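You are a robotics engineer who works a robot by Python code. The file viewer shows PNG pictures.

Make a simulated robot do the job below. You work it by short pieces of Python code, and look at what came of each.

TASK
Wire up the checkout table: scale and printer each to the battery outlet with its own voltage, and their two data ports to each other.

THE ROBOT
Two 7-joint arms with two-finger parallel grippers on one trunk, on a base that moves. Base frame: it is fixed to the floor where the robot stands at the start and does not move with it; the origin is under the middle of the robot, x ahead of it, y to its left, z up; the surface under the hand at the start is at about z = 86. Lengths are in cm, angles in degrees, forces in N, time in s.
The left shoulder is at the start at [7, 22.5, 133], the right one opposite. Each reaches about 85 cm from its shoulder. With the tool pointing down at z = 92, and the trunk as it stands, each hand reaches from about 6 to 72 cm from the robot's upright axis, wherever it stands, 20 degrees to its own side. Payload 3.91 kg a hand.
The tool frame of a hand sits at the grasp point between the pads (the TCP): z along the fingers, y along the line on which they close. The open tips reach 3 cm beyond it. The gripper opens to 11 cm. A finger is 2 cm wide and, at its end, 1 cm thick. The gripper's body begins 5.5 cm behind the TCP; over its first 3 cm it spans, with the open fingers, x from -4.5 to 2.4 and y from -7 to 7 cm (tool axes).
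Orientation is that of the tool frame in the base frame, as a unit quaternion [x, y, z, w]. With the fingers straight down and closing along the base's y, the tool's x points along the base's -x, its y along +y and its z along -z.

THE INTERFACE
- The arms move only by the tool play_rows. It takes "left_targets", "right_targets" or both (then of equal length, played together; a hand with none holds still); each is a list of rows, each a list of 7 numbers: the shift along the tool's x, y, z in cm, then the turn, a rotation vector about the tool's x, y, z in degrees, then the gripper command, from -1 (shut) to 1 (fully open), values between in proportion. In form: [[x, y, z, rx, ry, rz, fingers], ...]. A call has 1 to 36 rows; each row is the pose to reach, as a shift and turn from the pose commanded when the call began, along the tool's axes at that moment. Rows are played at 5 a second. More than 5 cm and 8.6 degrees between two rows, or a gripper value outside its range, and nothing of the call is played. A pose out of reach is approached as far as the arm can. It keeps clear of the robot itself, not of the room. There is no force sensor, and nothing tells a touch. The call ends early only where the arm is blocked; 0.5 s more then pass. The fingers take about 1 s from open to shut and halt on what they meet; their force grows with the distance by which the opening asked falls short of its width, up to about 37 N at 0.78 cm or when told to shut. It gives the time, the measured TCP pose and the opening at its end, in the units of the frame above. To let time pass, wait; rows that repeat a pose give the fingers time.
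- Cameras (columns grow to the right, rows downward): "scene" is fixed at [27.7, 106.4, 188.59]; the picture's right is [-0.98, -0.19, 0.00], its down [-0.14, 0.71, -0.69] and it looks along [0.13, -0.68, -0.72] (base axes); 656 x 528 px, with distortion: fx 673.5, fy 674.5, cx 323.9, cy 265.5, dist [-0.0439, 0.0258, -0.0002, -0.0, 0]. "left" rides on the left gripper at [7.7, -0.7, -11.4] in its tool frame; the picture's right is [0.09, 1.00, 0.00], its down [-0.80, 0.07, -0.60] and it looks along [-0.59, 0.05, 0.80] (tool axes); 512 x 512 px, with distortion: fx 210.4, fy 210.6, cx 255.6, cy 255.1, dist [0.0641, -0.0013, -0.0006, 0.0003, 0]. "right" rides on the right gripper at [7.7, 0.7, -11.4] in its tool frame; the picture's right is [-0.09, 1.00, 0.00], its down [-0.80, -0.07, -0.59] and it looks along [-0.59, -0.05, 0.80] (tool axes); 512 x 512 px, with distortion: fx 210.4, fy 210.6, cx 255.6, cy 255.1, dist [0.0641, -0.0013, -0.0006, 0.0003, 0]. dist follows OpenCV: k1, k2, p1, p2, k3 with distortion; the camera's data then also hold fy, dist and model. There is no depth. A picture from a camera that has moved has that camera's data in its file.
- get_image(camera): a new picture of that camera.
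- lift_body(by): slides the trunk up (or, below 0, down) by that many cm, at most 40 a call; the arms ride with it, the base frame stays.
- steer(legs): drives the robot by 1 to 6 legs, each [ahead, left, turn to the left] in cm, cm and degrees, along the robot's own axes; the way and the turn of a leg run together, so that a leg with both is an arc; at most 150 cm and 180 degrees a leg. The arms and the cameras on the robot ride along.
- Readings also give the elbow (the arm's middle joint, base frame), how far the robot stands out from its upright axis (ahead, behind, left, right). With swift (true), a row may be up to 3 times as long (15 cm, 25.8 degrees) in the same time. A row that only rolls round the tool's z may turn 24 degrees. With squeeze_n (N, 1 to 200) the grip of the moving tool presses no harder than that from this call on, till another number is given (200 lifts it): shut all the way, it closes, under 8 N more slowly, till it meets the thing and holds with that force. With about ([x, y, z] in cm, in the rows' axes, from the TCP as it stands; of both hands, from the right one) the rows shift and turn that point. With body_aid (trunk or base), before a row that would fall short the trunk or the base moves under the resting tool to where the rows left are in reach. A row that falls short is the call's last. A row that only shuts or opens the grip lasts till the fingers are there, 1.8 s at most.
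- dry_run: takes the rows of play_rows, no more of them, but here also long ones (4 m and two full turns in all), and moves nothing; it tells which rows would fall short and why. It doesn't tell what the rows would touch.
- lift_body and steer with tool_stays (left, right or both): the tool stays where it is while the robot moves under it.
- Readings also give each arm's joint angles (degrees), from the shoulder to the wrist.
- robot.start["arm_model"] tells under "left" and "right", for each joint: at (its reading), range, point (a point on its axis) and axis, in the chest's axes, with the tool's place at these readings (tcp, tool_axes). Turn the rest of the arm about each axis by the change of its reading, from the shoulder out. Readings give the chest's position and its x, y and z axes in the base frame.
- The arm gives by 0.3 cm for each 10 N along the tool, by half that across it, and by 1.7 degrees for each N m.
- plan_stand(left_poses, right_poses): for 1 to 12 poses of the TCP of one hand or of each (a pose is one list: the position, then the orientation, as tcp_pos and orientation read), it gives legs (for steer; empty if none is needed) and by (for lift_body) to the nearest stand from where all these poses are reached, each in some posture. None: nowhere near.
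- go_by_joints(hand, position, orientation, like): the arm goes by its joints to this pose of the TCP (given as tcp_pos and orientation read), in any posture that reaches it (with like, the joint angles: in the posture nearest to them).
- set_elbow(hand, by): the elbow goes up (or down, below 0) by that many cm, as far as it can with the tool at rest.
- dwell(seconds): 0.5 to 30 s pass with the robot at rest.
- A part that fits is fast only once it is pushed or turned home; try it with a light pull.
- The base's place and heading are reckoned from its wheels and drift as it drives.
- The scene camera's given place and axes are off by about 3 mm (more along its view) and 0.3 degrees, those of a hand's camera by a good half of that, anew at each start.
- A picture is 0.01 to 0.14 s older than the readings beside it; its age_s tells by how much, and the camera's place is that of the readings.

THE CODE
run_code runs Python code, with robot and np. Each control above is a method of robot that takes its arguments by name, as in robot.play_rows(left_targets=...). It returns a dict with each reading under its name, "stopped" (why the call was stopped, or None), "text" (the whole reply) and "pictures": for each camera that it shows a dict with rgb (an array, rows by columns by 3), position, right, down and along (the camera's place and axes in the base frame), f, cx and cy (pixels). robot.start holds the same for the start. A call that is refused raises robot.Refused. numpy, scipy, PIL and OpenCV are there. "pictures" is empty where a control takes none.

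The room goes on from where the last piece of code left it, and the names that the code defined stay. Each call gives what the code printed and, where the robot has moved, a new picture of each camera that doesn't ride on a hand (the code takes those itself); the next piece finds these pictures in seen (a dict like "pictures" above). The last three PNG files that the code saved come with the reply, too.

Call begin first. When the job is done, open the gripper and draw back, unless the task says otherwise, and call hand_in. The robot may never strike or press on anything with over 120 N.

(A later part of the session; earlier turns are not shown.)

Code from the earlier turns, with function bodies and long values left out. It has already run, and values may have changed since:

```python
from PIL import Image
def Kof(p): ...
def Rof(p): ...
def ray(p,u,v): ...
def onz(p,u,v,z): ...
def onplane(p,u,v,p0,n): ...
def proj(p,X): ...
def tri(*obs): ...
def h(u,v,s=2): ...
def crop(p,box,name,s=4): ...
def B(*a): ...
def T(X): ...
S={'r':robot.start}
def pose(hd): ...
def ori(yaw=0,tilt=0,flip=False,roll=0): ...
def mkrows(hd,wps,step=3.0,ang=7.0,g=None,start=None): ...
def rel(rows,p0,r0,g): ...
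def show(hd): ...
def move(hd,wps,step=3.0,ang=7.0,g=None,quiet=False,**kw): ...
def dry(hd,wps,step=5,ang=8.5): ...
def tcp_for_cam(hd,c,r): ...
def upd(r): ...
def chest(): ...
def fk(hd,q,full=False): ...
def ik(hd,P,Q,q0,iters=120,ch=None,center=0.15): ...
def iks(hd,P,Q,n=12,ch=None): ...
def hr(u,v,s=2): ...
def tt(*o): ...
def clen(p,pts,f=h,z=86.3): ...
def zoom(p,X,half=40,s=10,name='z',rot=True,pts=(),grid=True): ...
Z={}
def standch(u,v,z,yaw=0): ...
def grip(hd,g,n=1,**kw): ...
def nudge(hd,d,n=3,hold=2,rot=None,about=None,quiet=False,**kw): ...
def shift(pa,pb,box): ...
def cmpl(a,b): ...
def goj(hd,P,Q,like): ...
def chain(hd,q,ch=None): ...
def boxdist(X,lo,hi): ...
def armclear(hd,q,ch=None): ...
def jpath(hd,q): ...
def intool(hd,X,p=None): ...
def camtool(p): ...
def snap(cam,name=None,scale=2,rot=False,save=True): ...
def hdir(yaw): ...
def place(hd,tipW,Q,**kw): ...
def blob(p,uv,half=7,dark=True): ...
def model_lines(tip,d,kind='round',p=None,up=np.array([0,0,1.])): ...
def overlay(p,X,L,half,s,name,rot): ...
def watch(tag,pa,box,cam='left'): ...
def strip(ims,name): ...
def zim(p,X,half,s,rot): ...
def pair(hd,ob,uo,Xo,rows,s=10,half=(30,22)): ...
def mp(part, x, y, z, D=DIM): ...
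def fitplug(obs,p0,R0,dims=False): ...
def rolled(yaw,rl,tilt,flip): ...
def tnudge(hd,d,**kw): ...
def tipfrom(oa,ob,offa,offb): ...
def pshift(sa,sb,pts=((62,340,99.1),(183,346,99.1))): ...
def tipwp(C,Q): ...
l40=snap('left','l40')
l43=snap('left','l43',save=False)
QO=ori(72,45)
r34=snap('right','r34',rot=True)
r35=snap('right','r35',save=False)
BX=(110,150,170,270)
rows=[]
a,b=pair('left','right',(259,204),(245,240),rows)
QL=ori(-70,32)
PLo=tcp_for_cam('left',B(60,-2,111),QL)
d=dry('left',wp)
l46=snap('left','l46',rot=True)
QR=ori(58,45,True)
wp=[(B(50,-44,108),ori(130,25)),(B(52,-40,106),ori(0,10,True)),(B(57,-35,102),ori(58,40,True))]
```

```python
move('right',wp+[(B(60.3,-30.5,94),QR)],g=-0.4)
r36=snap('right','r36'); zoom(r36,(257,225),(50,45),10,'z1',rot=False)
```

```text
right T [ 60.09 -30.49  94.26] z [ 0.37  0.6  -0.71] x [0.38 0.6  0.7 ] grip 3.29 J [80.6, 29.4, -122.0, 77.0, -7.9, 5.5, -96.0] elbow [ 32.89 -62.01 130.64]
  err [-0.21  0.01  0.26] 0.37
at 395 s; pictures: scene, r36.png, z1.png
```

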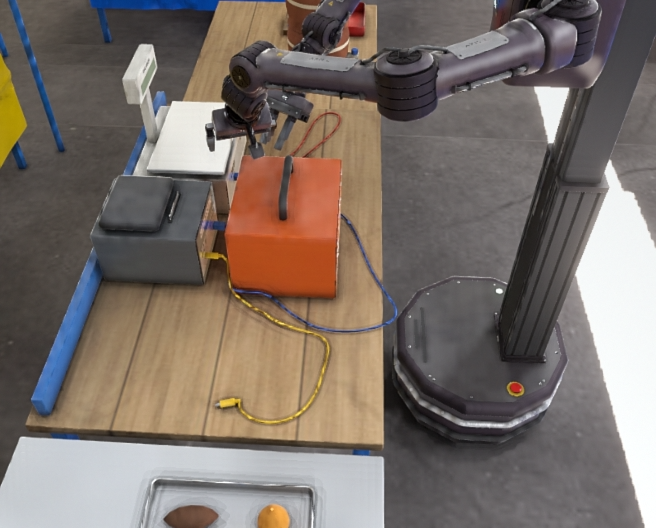

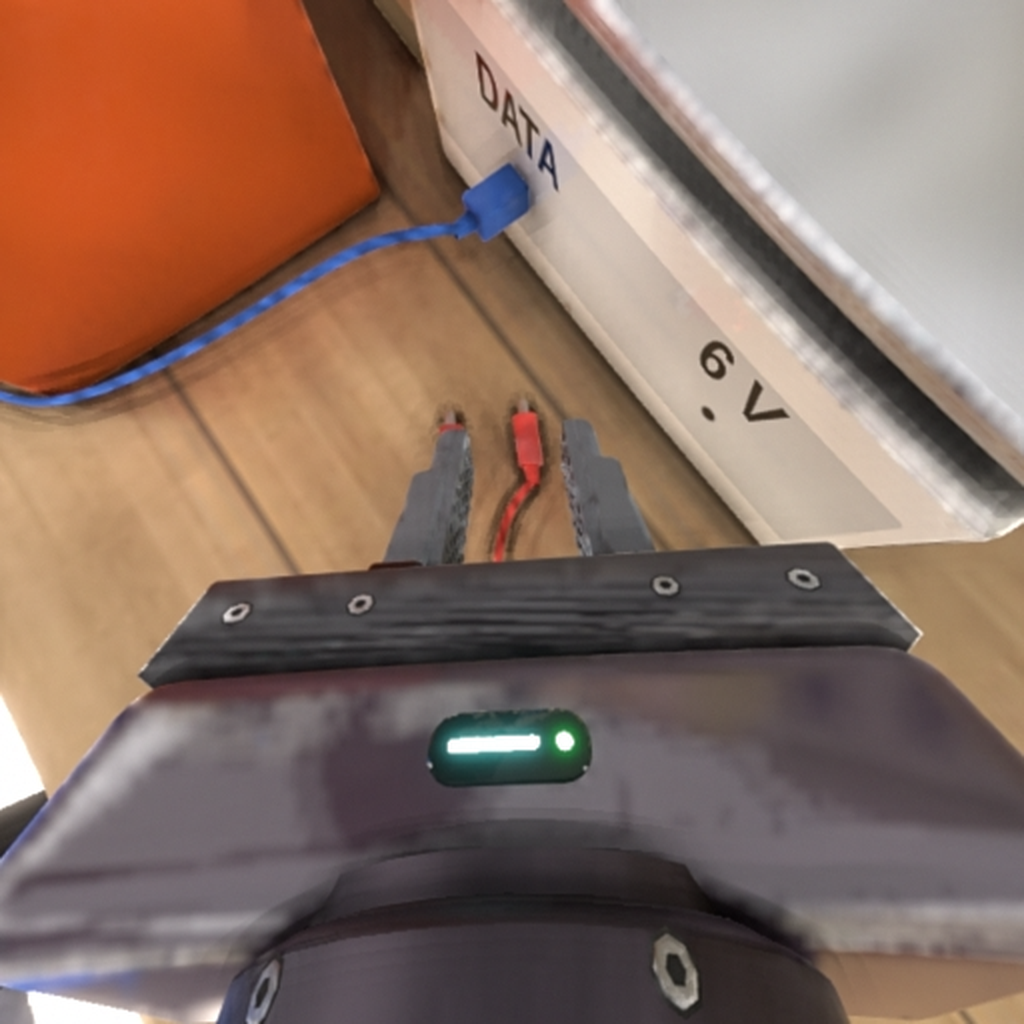

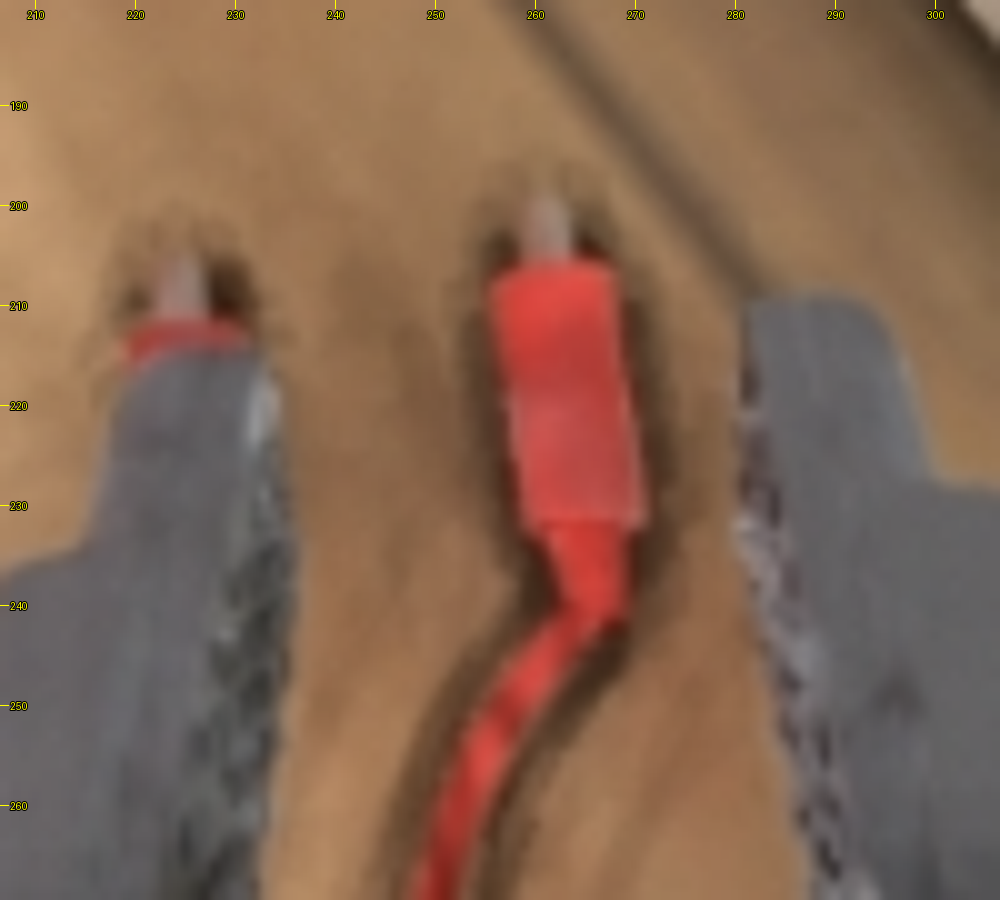

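```python
z1=Z['z1']
print(tt(z1(568,400),(l43,271.3,192.5),(r34,*hr(521,637))))
def plugaxis(z,sh_px,re_px,zc):
    sh=onz(*z(*sh_px),zc); re=onz(*z(*re_px),zc); dd=T(sh-re); yaw=np.degrees(np.arctan2(dd[1],dd[0])); print('shoulder',T(sh),'len',np.linalg.norm(dd).round(2),'yaw',round(yaw,1)); return sh,yaw
sh,yw=plugaxis(z1,(552,276),(586,525),86.72)
QR=ori(yw,45,True); G=sh-hdir(yw)*(2.83+0.5); G[2]=88.95
Pt,Qt=r36['tcp']; P0,Q0=pose('right')
move('right',[(G+(P0-Pt)+[0,0,1.5],QR),(G+(P0-Pt),QR)],step=1.0,g=-0.48)
r37=snap('right','r37',save=False); zoom(r37,(257,230),(45,45),10,'z1',rot=False)
```

```text
(array([ 62.48, -27.28,  86.68]), array([0.19, 0.17, 0.07]))
shoulder [ 63.31 -26.14  86.72] len 2.67 yaw 61.7
right T [ 61.83 -28.68  88.94] z [ 0.33  0.62 -0.71] x [0.33 0.62 0.71] grip 2.84 J [72.5, 19.7, -122.3, 59.2, -4.2, 13.8, -99.3] elbow [ 33.87 -57.31 126.37]
  err [ 0.03  0.36 -0.07] 0.22
at 397 s; pictures: scene, z1.png
```

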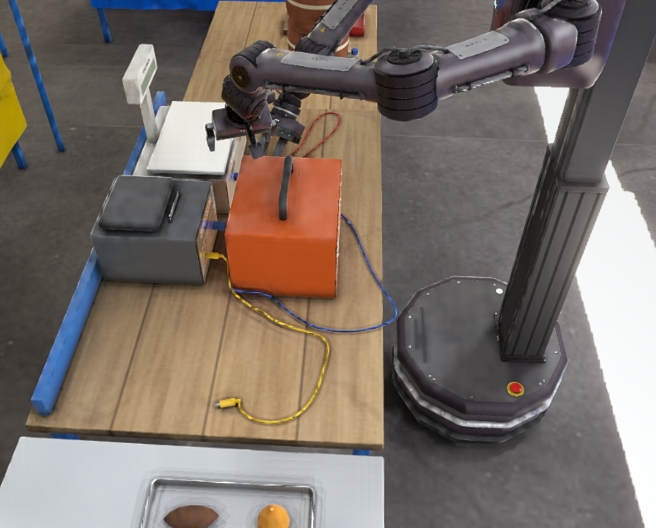

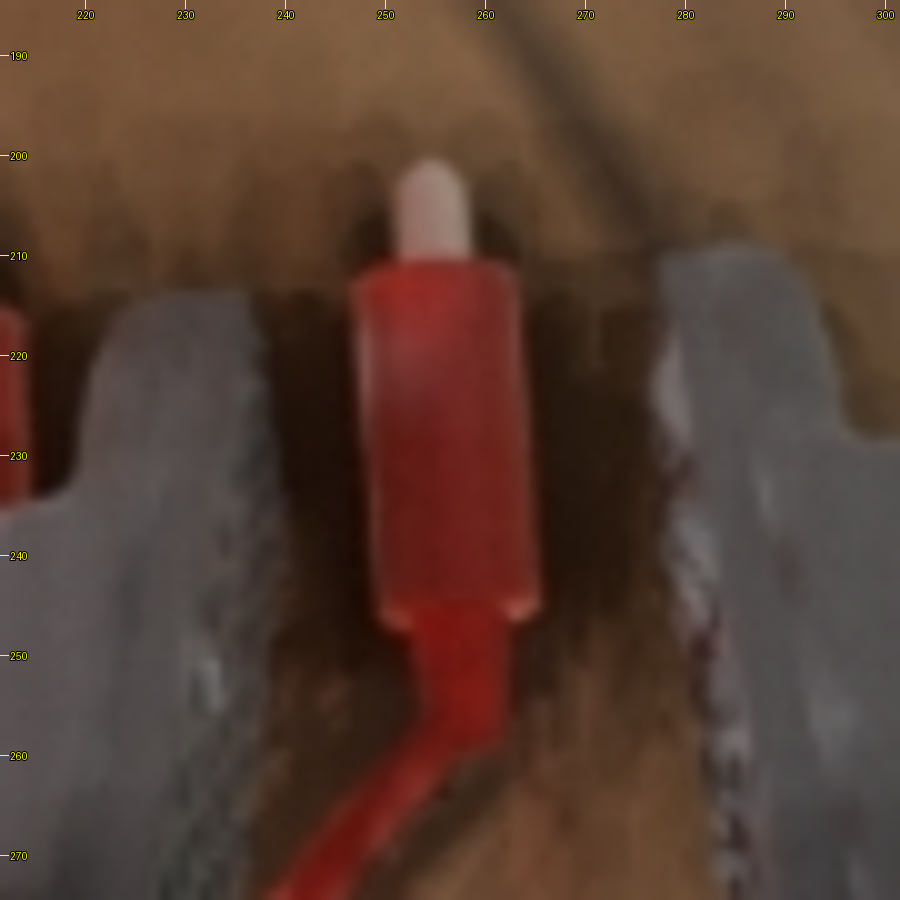

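```python
nudge('right',T(-hdir(yw)*0.25+hdir(yw+90)*0.13),n=1)
grip('right',-1,3,squeeze_n=200)
nudge('right',[-0.5,-0.5,3.7],n=4)
TIP=np.array([1.52,0.18,4.68])
SOCK,e=tri((r36,*h(708,414)),(l46,*hr(554,603)),(l40,*h(621,233)),(r34,*hr(648,583))); print(T(SOCK),e)
QI=ori(0,45,True)
move('right',[(SOCK+B(-4,1,0)-ori(25,45,True).apply(TIP),ori(25,45,True)),(SOCK+B(-2,0,0)-QI.apply(TIP),QI)],step=1.5,ang=5)
l47=snap('left','l47',rot=True); r38=snap('right','r38',save=False)
zoom(r38,(257,205),(45,45),10,'z1',rot=False); zoom(l47,SOCK-hdir(0)*2.5,(28,20),18,'z2')
```

```text
nudge right [-0.23 -0.16  0.  ] moved [-0.09 -0.52 -0.2 ] now [ 61.74 -29.2   88.74] z [ 0.33  0.62 -0.71] grip 2.84
grip right 1.08 None
nudge right [-0.5 -0.5  3.7] moved [-0.39 -0.44  3.56] now [ 61.26 -29.56  92.46] z [ 0.33  0.62 -0.71] grip 1.08
[ 68.39 -31.89  90.48] [0.15 0.25 0.24 0.19]
right T [ 61.88 -31.87  92.75] z [ 0.71 -0.   -0.71] x [ 0.71 -0.01  0.71] grip 1.09 J [67.2, 22.3, -102.9, 78.0, -25.5, -48.7, -57.6] elbow [ 32.74 -58.37 124.37]
  err [-0.13 -0.17  0.04] 0.31
at 404 s; pictures: scene, l47.png, z1.png, z2.png
```

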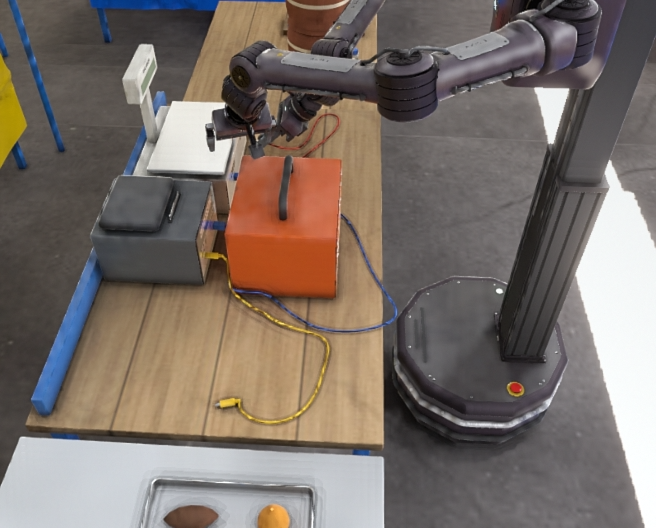

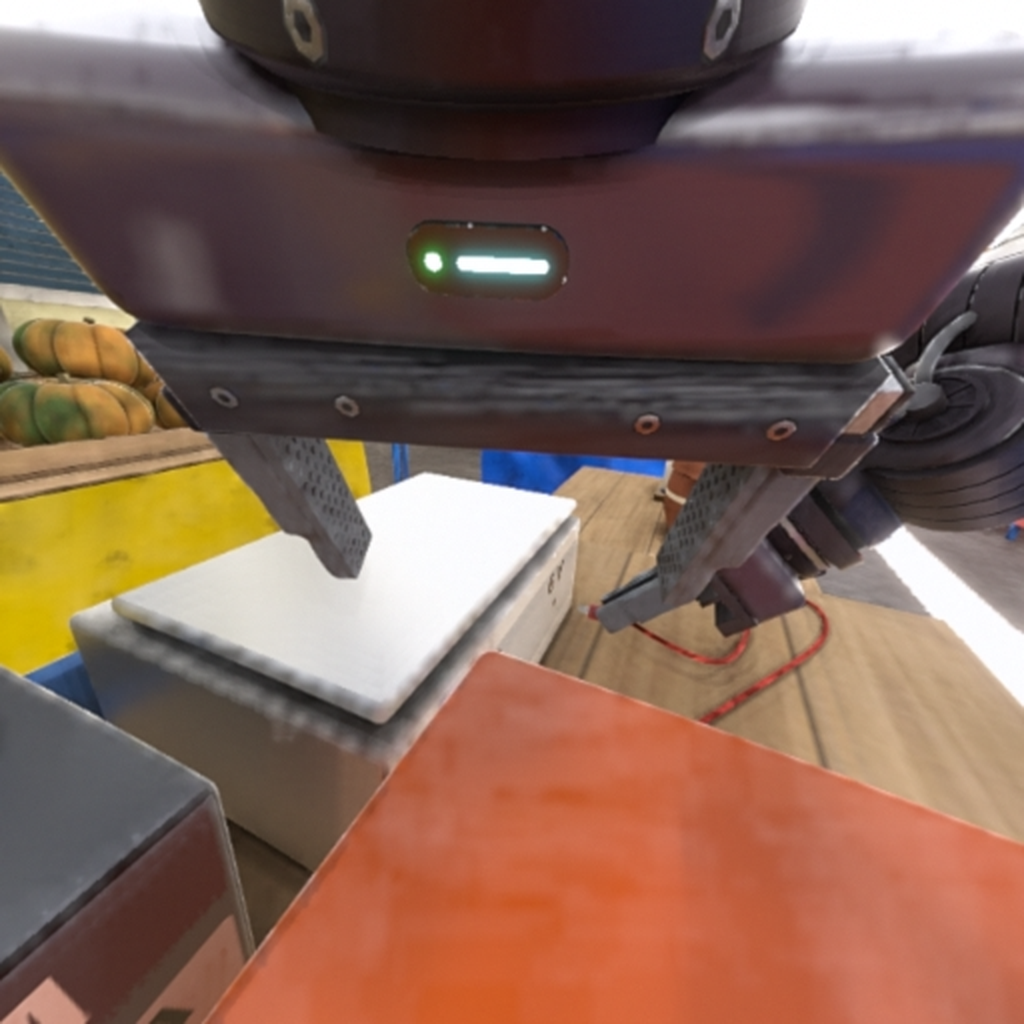

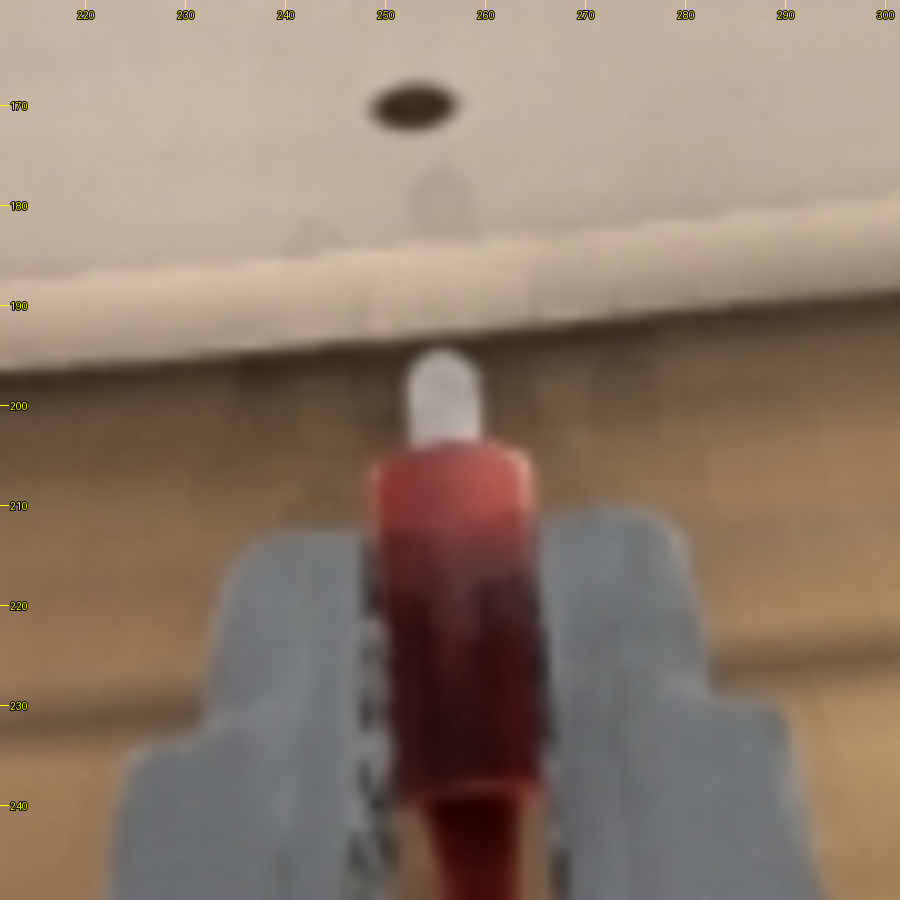

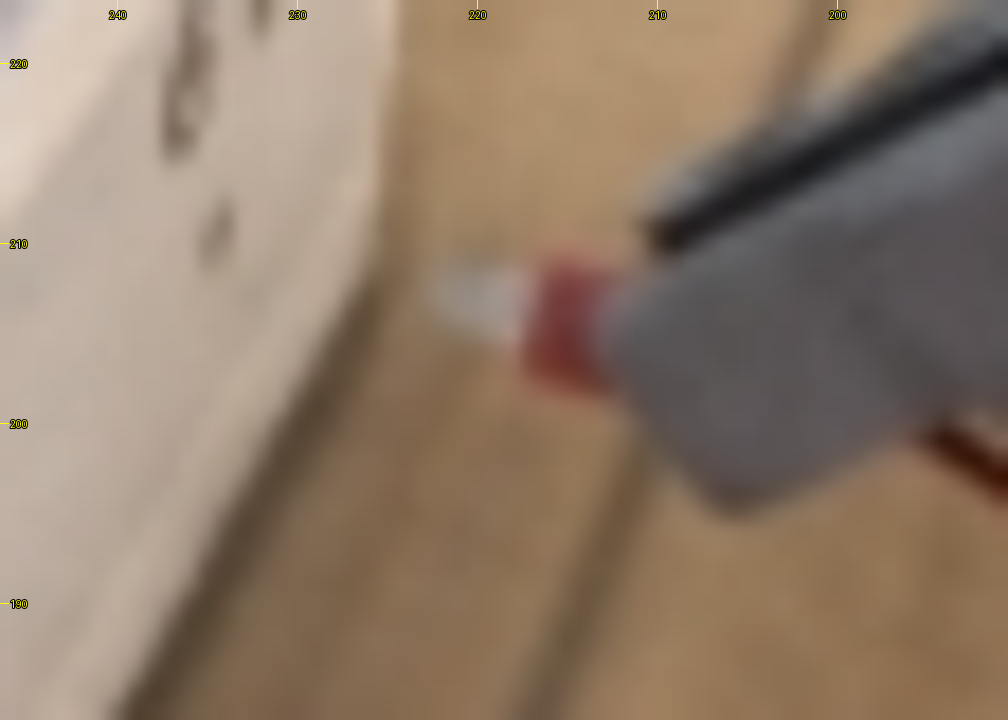

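```python
z1,z2=Z['z1'],Z['z2']
sr=blob(r38,z1(414,106)[1:],(7,5)); sl=blob(l47,z2(216,236)[1:],(3,3))
SOCK,e=tri(sr,sl); tipX,e2=tri(z1(441,349),z2(432,290)); dl=T(SOCK-tipX); print(T(SOCK),e,T(tipX),e2,'delta',dl)
a=T(onz(*z1(441,349),tipX[2])); b=T(onz(*z1(470,790),tipX[2])); py=np.degrees(np.arctan2(a[1]-b[1],a[0]-b[0]))
a=T(onz(*z1(5,372),86.1)); b=T(onz(*z1(895,292),86.1)); fy=np.degrees(np.arctan2(b[0]-a[0],a[1]-b[1])); print(py,fy)
overlay(l47,tipX,model_lines(tipX,hdir(0),p=l47),(26,18),18,'z3',True)
nudge('right',dl-[0.55,0,0],rot=[0,0,np.clip(fy-py,-2,2)],about=tipX,n=3,hold=3)
l48=snap('left','l48',save=False); r39=snap('right','r39',save=False)
zoom(r39,(256,200),(24,20),18,'z1',rot=False); zoom(l48,SOCK-hdir(0)*1.0,(18,14),24,'z2')
```

```text
[ 68.49 -31.92  90.69] [0.13 0.13] [ 66.44 -32.    90.73] [0.11 0.11] delta [ 2.05  0.08 -0.05]
-0.24918823500396514 -0.2097391958026007
nudge right [ 1.5   0.08 -0.05] moved [1.62 0.19 0.03] now [ 63.5  -31.68  92.78] z [ 0.71 -0.   -0.71] grip 1.09
at 405 s; pictures: scene, z3.png, z1.png, z2.png
```

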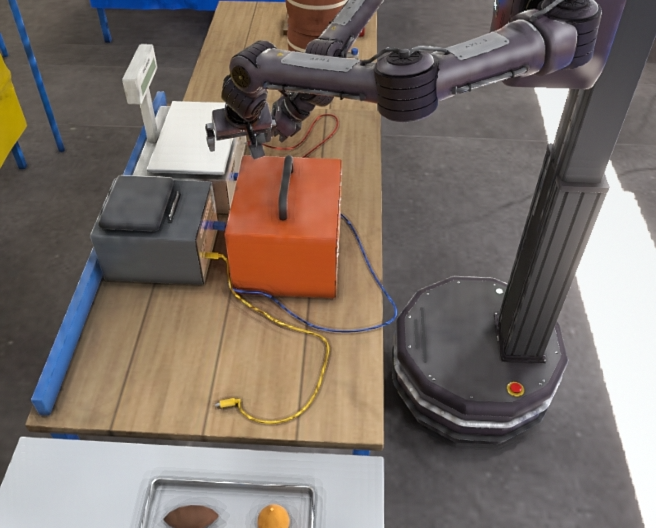

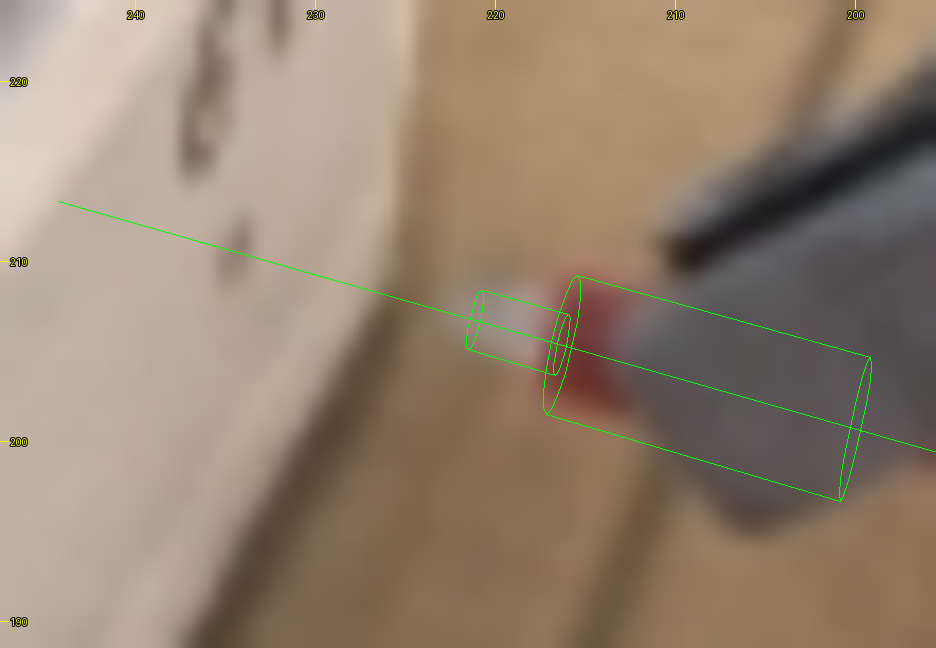

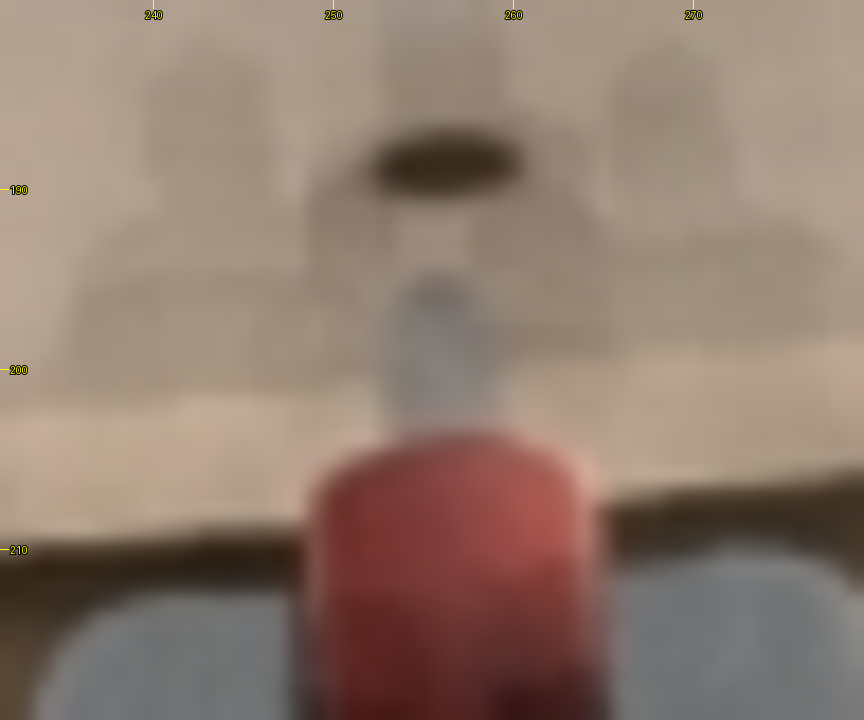

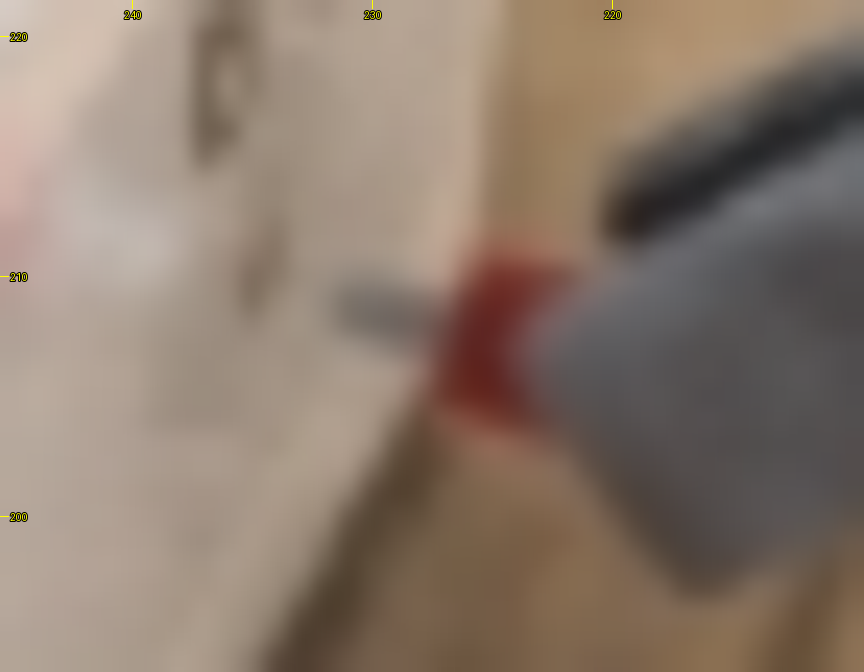

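```python
rows=[]; BX=(238,190,330,240)
nudge('right',[0.2,-0.06,0.03],n=1,hold=2)
for i,d in enumerate([0.7,0.6,0.55]):
    nudge('right',[d,0,0],n=3,hold=3); a,b=pair('right','left',(256,203),(230,210),rows); sh_=shift(l48,b,BX); print(sh_,S['r']['chest axes'][2])
    if abs(sh_[0][0])>3: break
Image.fromarray(np.vstack(rows)).save('z1.png')
```

```text
nudge right [ 0.2  -0.06  0.03] moved [0.04 0.02 0.  ] now [ 63.54 -31.66  92.78] z [ 0.71  0.   -0.71] grip 1.09
nudge right [ 0.7 -0.   0. ] moved [ 0.6  -0.06 -0.12] now [ 64.14 -31.72  92.66] z [ 0.71  0.   -0.71] grip 1.09
(array([-0.02,  0.29]), 0.992) [0.0046, 0.0012, 1.0]
nudge right [0.6 0.  0. ] moved [ 0.26 -0.09  0.01] now [ 64.4  -31.81  92.67] z [ 0.7   0.   -0.71] grip 1.09
(array([ 0.58, -0.48]), 0.984) [0.0034, 0.0008, 1.0]
nudge right [0.55 0.   0.  ] moved [ 0.56  0.03 -0.01] now [ 64.96 -31.78  92.66] z [ 0.7  -0.   -0.71] grip 1.08
(array([0.45, 0.07]), 0.981) [0.0035, 0.0008, 1.0]
at 410 s; pictures: scene, z1.png
```

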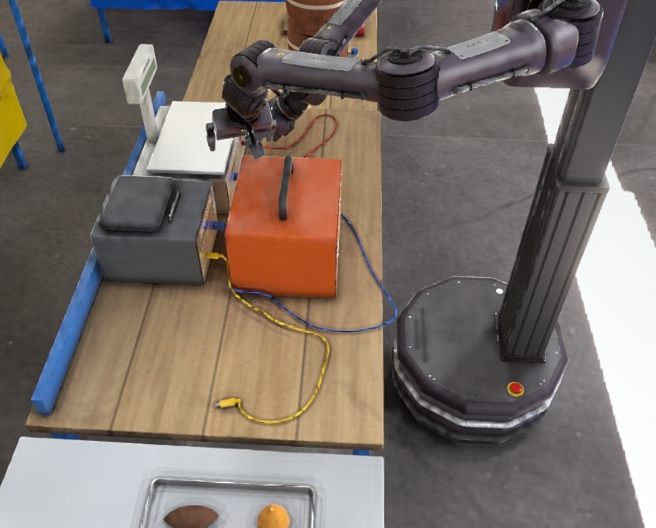

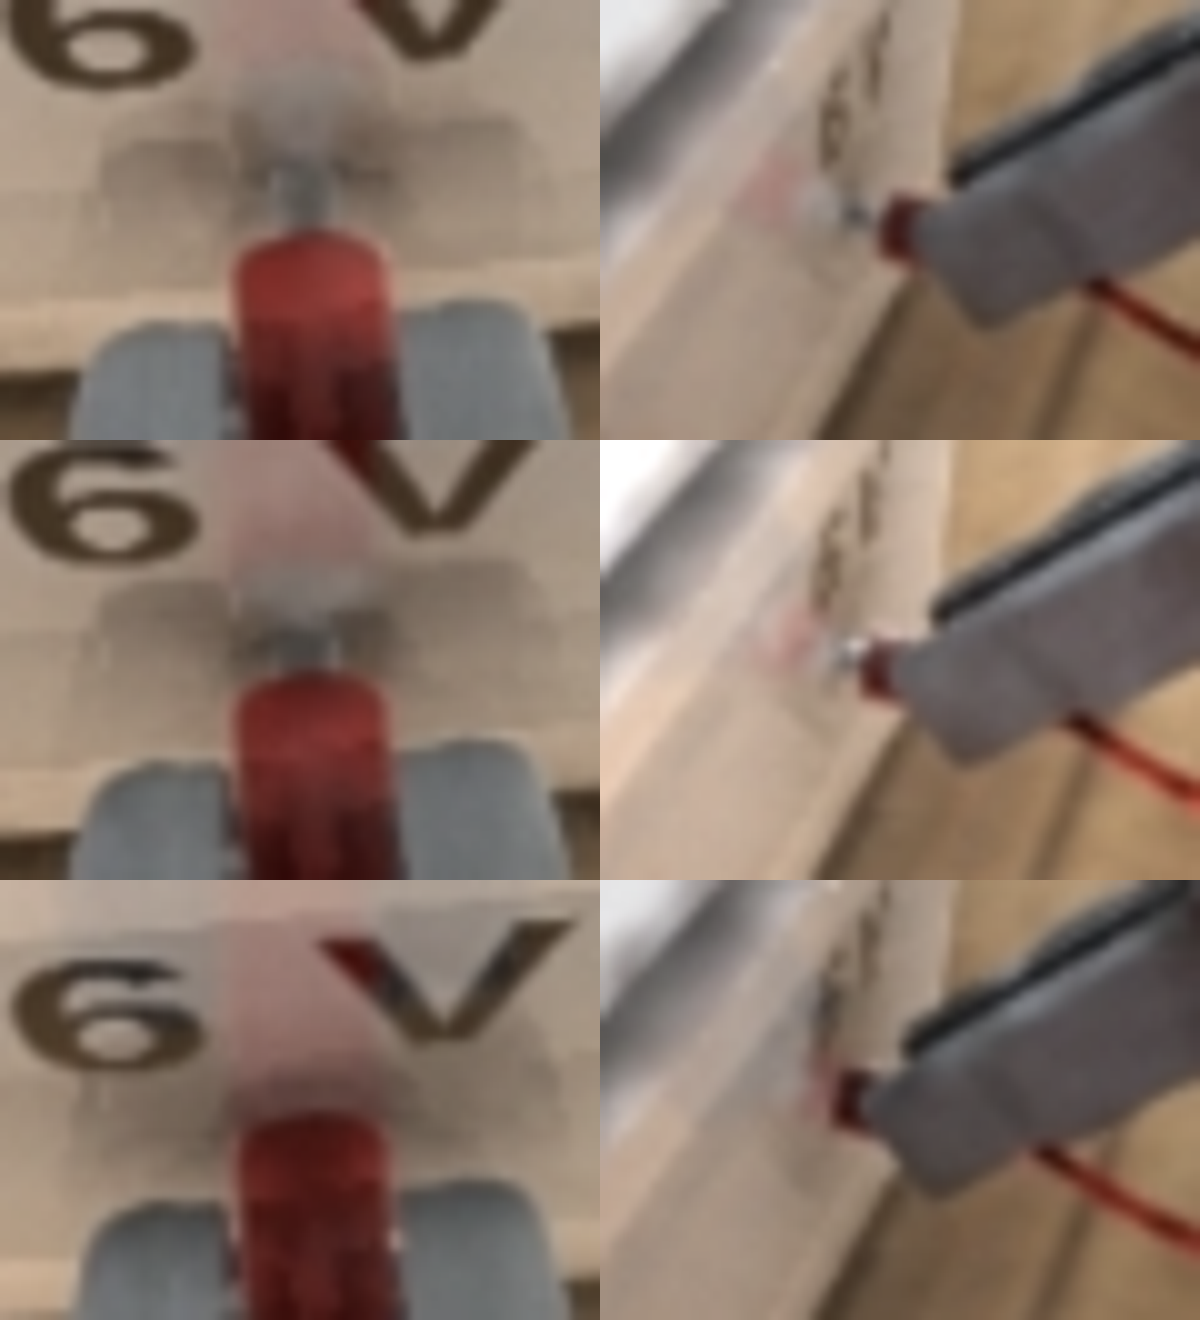

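```python
rows=[]
nudge('right',[0.4,0,0],n=2,hold=3); a,b=pair('right','left',(256,203),(230,210),rows); print(shift(l48,b,BX))
nudge('right',[-0.85,0,0],n=2,hold=2)
grip('right',-1,2,squeeze_n=3)
nudge('right',[-0.7,0,0],n=5,hold=2); a,b=pair('right','left',(256,203),(230,210),rows); print(shift(l48,b,BX))
Image.fromarray(np.vstack(rows)).save('z1.png')
```

```text
nudge right [0.4 0.  0. ] moved [0.02 0.02 0.01] now [ 64.98 -31.76  92.67] z [ 0.7   0.   -0.72] grip 1.09
(array([0.51, 0.89]), 0.981)
nudge right [-0.85  0.    0.  ] moved [-0.03  0.01 -0.06] now [ 64.95 -31.75  92.61] z [ 0.71 -0.   -0.71] grip 1.09
grip right 1.18 None
nudge right [-0.7  0.   0. ] moved [-0.49 -0.02  0.22] now [ 64.46 -31.75  92.85] z [ 0.71 -0.01 -0.7 ] grip 1.2
(array([ 0.39, -0.57]), 0.987)
at 415 s; pictures: scene, z1.png
```

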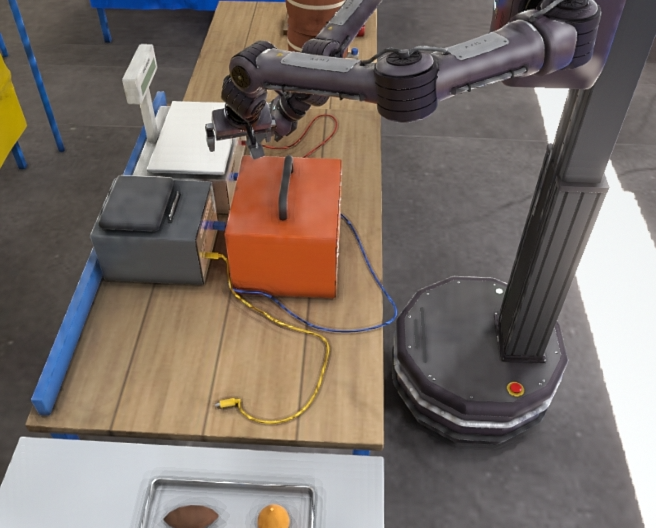

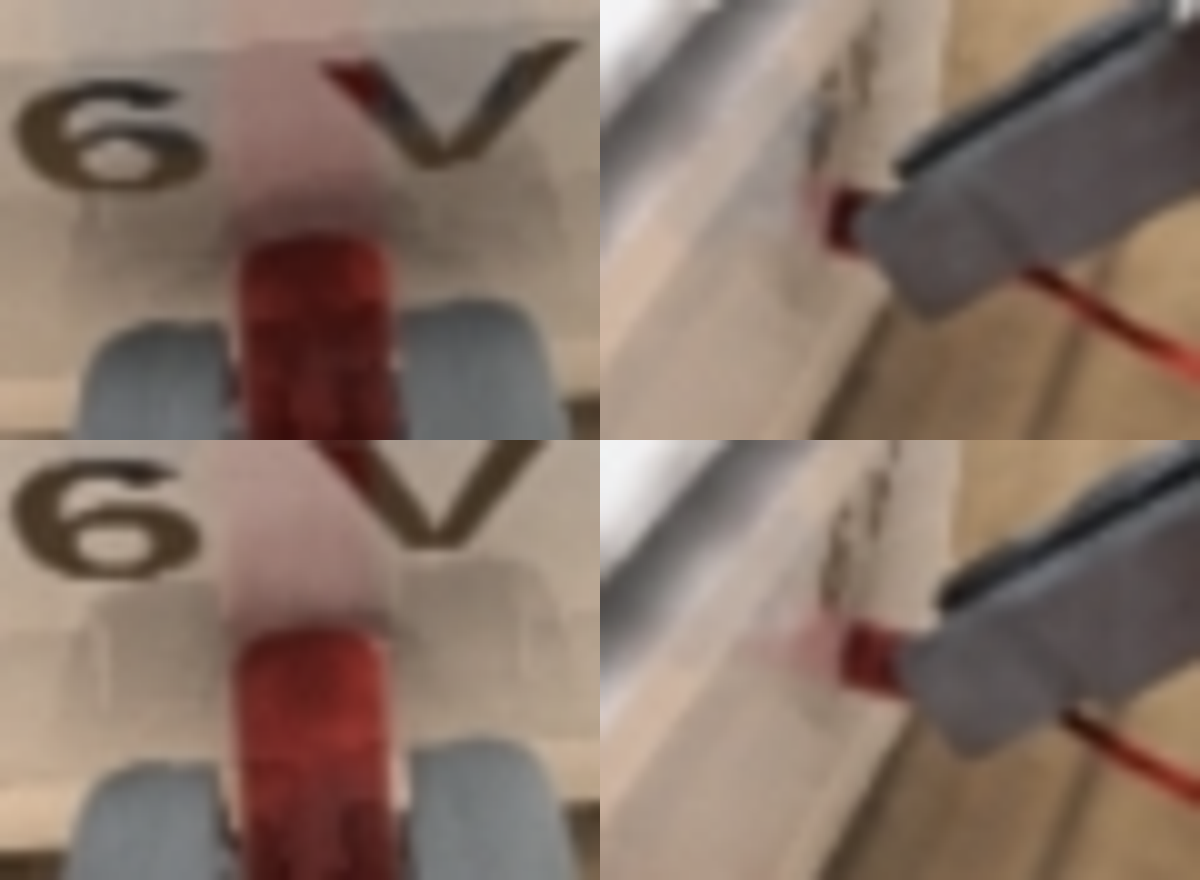

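```python
grip('right',-0.4,2,squeeze_n=200)
nudge('right',[-1.5,0,5],n=3,hold=0)
move('left',[(B(50,8,120),ori(-70,30))],quiet=True)
QR=ori(60,45,True)
move('right',[(B(58,-30,98),ori(30,45,True)),(B(57,-28.5,94.5),QR)],g=-0.4)
r40=snap('right','r40'); zoom(r40,(257,225),(50,45),10,'z1',rot=False)
```

```text
grip right 3.31 None
nudge right [-1.5  0.   5. ] moved [-1.44 -0.14  5.  ] now [ 62.85 -31.91  97.87] z [ 0.71  0.   -0.71] grip 3.31
right T [ 57.07 -28.42  94.6 ] z [ 0.36  0.61 -0.71] x [0.35 0.61 0.71] grip 3.31 J [78.1, 31.6, -117.5, 83.1, -10.6, 1.0, -100.1] elbow [ 32.48 -63.29 129.78]
  err [0.07 0.08 0.1 ] 0.23
at 422 s; pictures: scene, r40.png, z1.png
```

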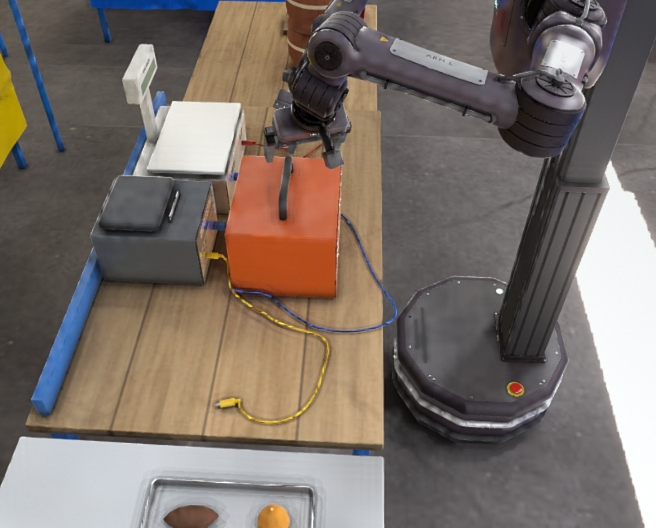

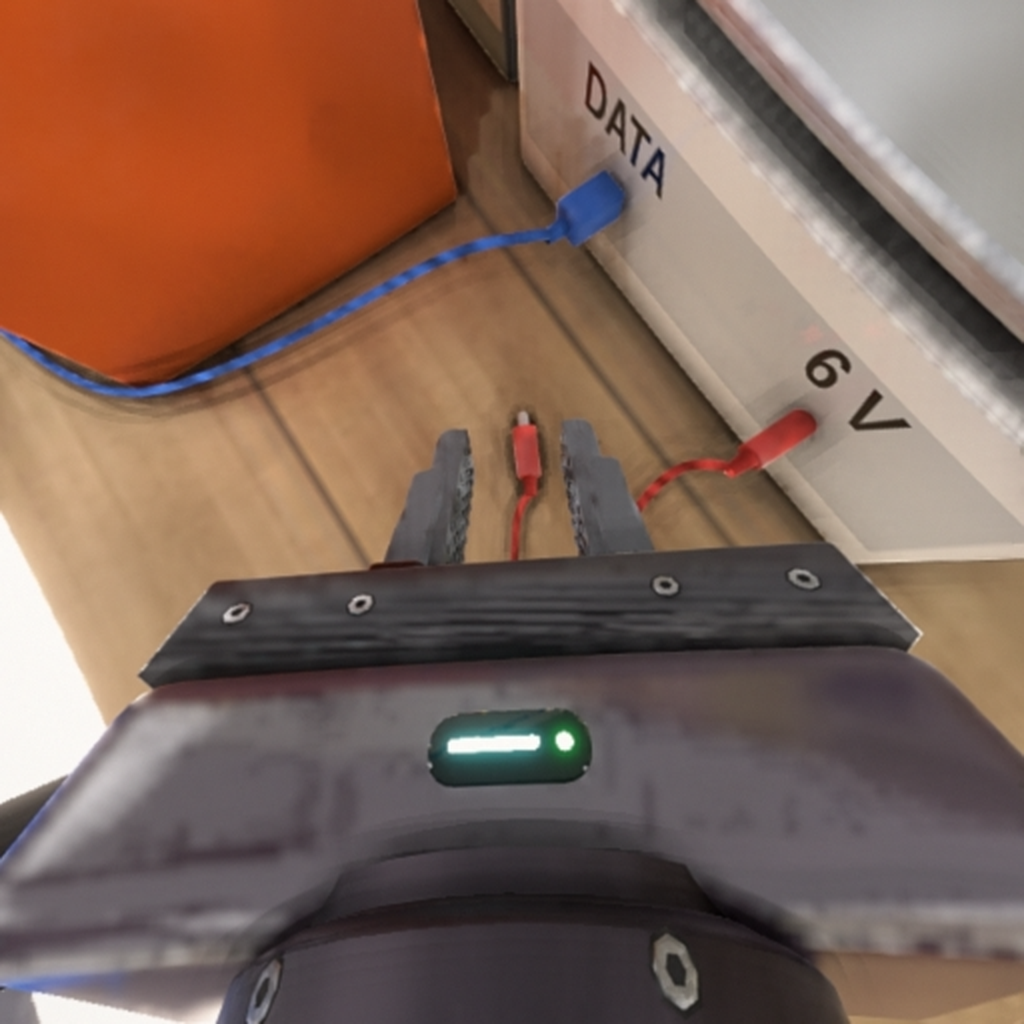

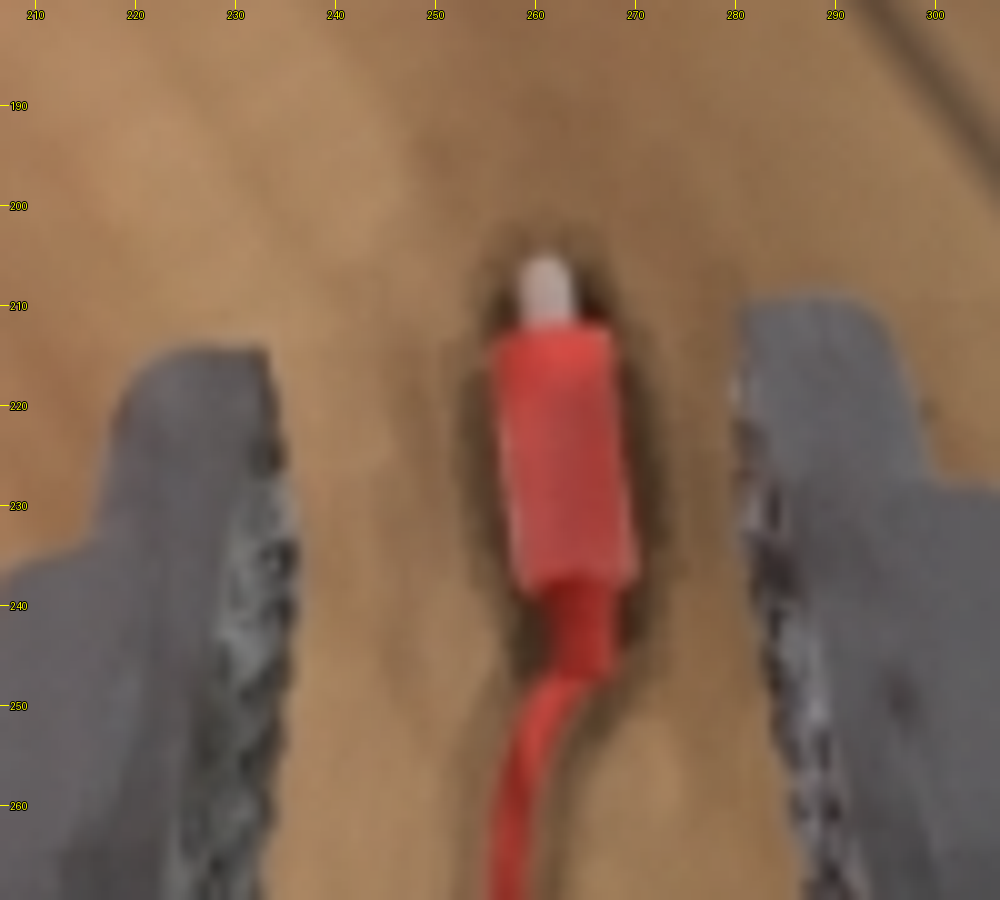

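```python
z1=Z['z1']
sh,yw=plugaxis(z1,(551,338),(576,583),86.72)
QR=ori(yw,45,True); G=sh-hdir(yw)*(2.83+0.55); G[2]=88.95
Pt,Qt=r40['tcp']; P0,Q0=pose('right')
move('right',[(G+(P0-Pt)+[0,0,1.5],QR),(G+(P0-Pt),QR)],step=1.0,g=-0.48)
r41=snap('right','r41',save=False); zoom(r41,(257,230),(45,45),10,'z1',rot=False)
```

```text
shoulder [ 59.95 -24.34  86.72] len 2.66 yaw 61.6
right T [ 58.16 -27.34  88.85] z [ 0.33  0.62 -0.71] x [0.34 0.62 0.71] grip 2.82 J [70.9, 23.8, -118.0, 68.6, -7.0, 6.6, -102.8] elbow [ 32.72 -59.24 126.29]
  err [-0.22 -0.03 -0.06] 0.24
at 424 s; pictures: scene, z1.png
```

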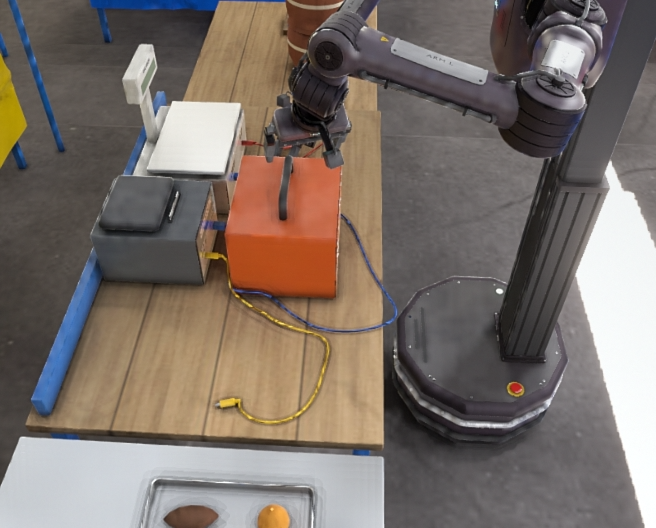

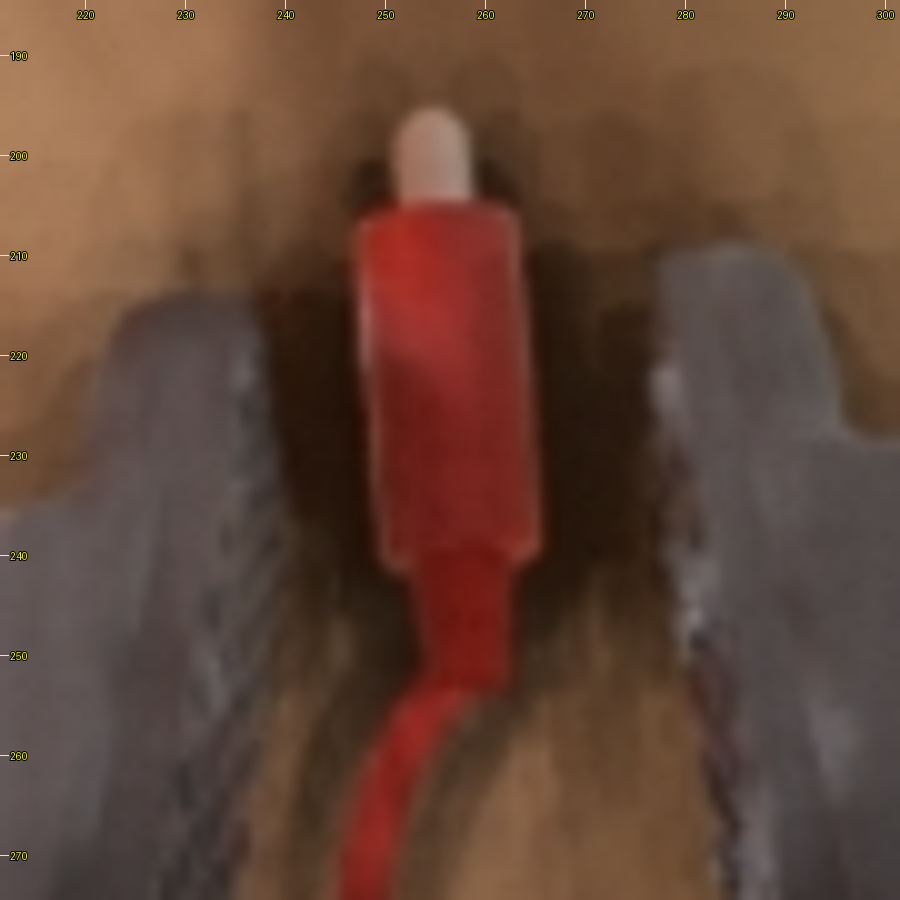

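```python
nudge('right',T(hdir(yw+90)*0.13),n=1,hold=1)
grip('right',-1,3,squeeze_n=200)
nudge('right',[-1,0,5],n=4,hold=0)
move('right',[(B(45,-22,95),ori(55,45,True))],step=1.5)
move('left',[(B(46,10,118),ori(-70,30))],quiet=True)
r=upd(robot.steer(legs=[[-11,28,0]],tool_stays='right')); print(r['stopped'],S['r']['robot x, y, heading'],T(chest()[0])); show('right'); show('left')
QL=ori(-68,45); PLo=tcp_for_cam('left',B(30,26,101),QL); print(T(PLo))
dry('left',[(B(34,22,108),QL),(PLo,QL)])
dry('right',[(B(37,-17,94),ori(45,45,True)),(B(34.5,-9,93),ori(15,45,True)),(B(36,-6.5,92.7),QI),(B(41,-6.5,92.7),QI)])
```

```text
nudge right [-0.11  0.06  0.  ] moved [-0.05  0.18  0.18] now [ 58.11 -27.16  89.03] z [ 0.33  0.62 -0.71] grip 2.82
grip right 1.11 None
nudge right [-1.  0.  5.] moved [-0.93 -0.07  4.94] now [ 57.15 -27.23  93.99] z [ 0.34  0.62 -0.71] grip 1.11
right T [ 45.17 -22.07  94.91] z [ 0.41  0.58 -0.7 ] x [0.41 0.58 0.71] grip 1.11 J [73.4, 31.7, -117.3, 103.8, -7.8, -25.0, -96.8] elbow [ 31.74 -63.03 127.87]
  err [ 0.17 -0.07 -0.09] 0.31
None [-11.21, -0.11, 7.6] [-10.88   1.65 136.07]
right T [ 45.16 -22.29  94.77] z [ 0.4   0.58 -0.71] x [0.4  0.58 0.71] grip 1.11 J [82.2, 56.7, -124.2, 85.2, -7.0, 17.1, -109.5] elbow [ 13.1  -45.36 132.85]
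left T [ 35.03  37.55 118.09] z [ 0.17 -0.47 -0.87] x [-0.29  0.81 -0.5 ] grip 11.02 J [102.0, 82.7, -92.7, 100.0, -78.9, 26.3, 42.1] elbow [  1.36  53.34 137.27]
[35.71 13.74 98.38]
every row is in reach
every row is in reach
at 437 s; pictures: scene
```

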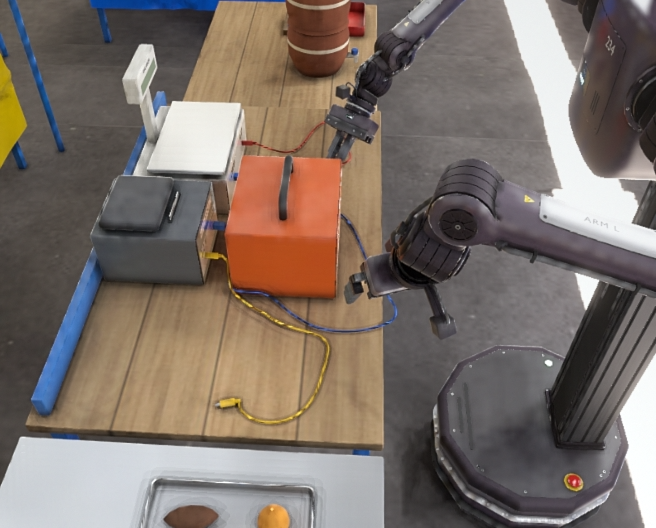

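```python
PLo=tcp_for_cam('left',B(27.5,25,99),QL)
move('left',[(B(32,22,108),QL),(PLo,QL)])
move('right',[(B(37,-17,94),ori(45,45,True)),(B(34,-9,93),ori(15,45,True)),(B(35.5,-6.5,92.7),QI)],step=1.5,ang=5)
l49=snap('left','l49',rot=True); r42=snap('right','r42')
```

```text
left T [33.37 12.85 96.2 ] z [ 0.26 -0.65 -0.71] x [-0.27  0.66 -0.71] grip 11.02 J [71.4, 61.0, -110.0, 109.3, -17.2, 1.6, 59.2] elbow [ 10.6   49.32 130.17]
  err [ 0.16  0.11 -0.18] 0.11
right T [35.57 -6.25 92.54] z [ 0.71 -0.   -0.7 ] x [0.7  0.   0.71] grip 1.11 J [54.5, 38.7, -105.1, 107.7, 1.5, -68.3, -79.9] elbow [ 15.16 -38.18 121.65]
  err [ 0.07  0.25 -0.16] 0.47
at 445 s; pictures: scene, l49.png, r42.png
```

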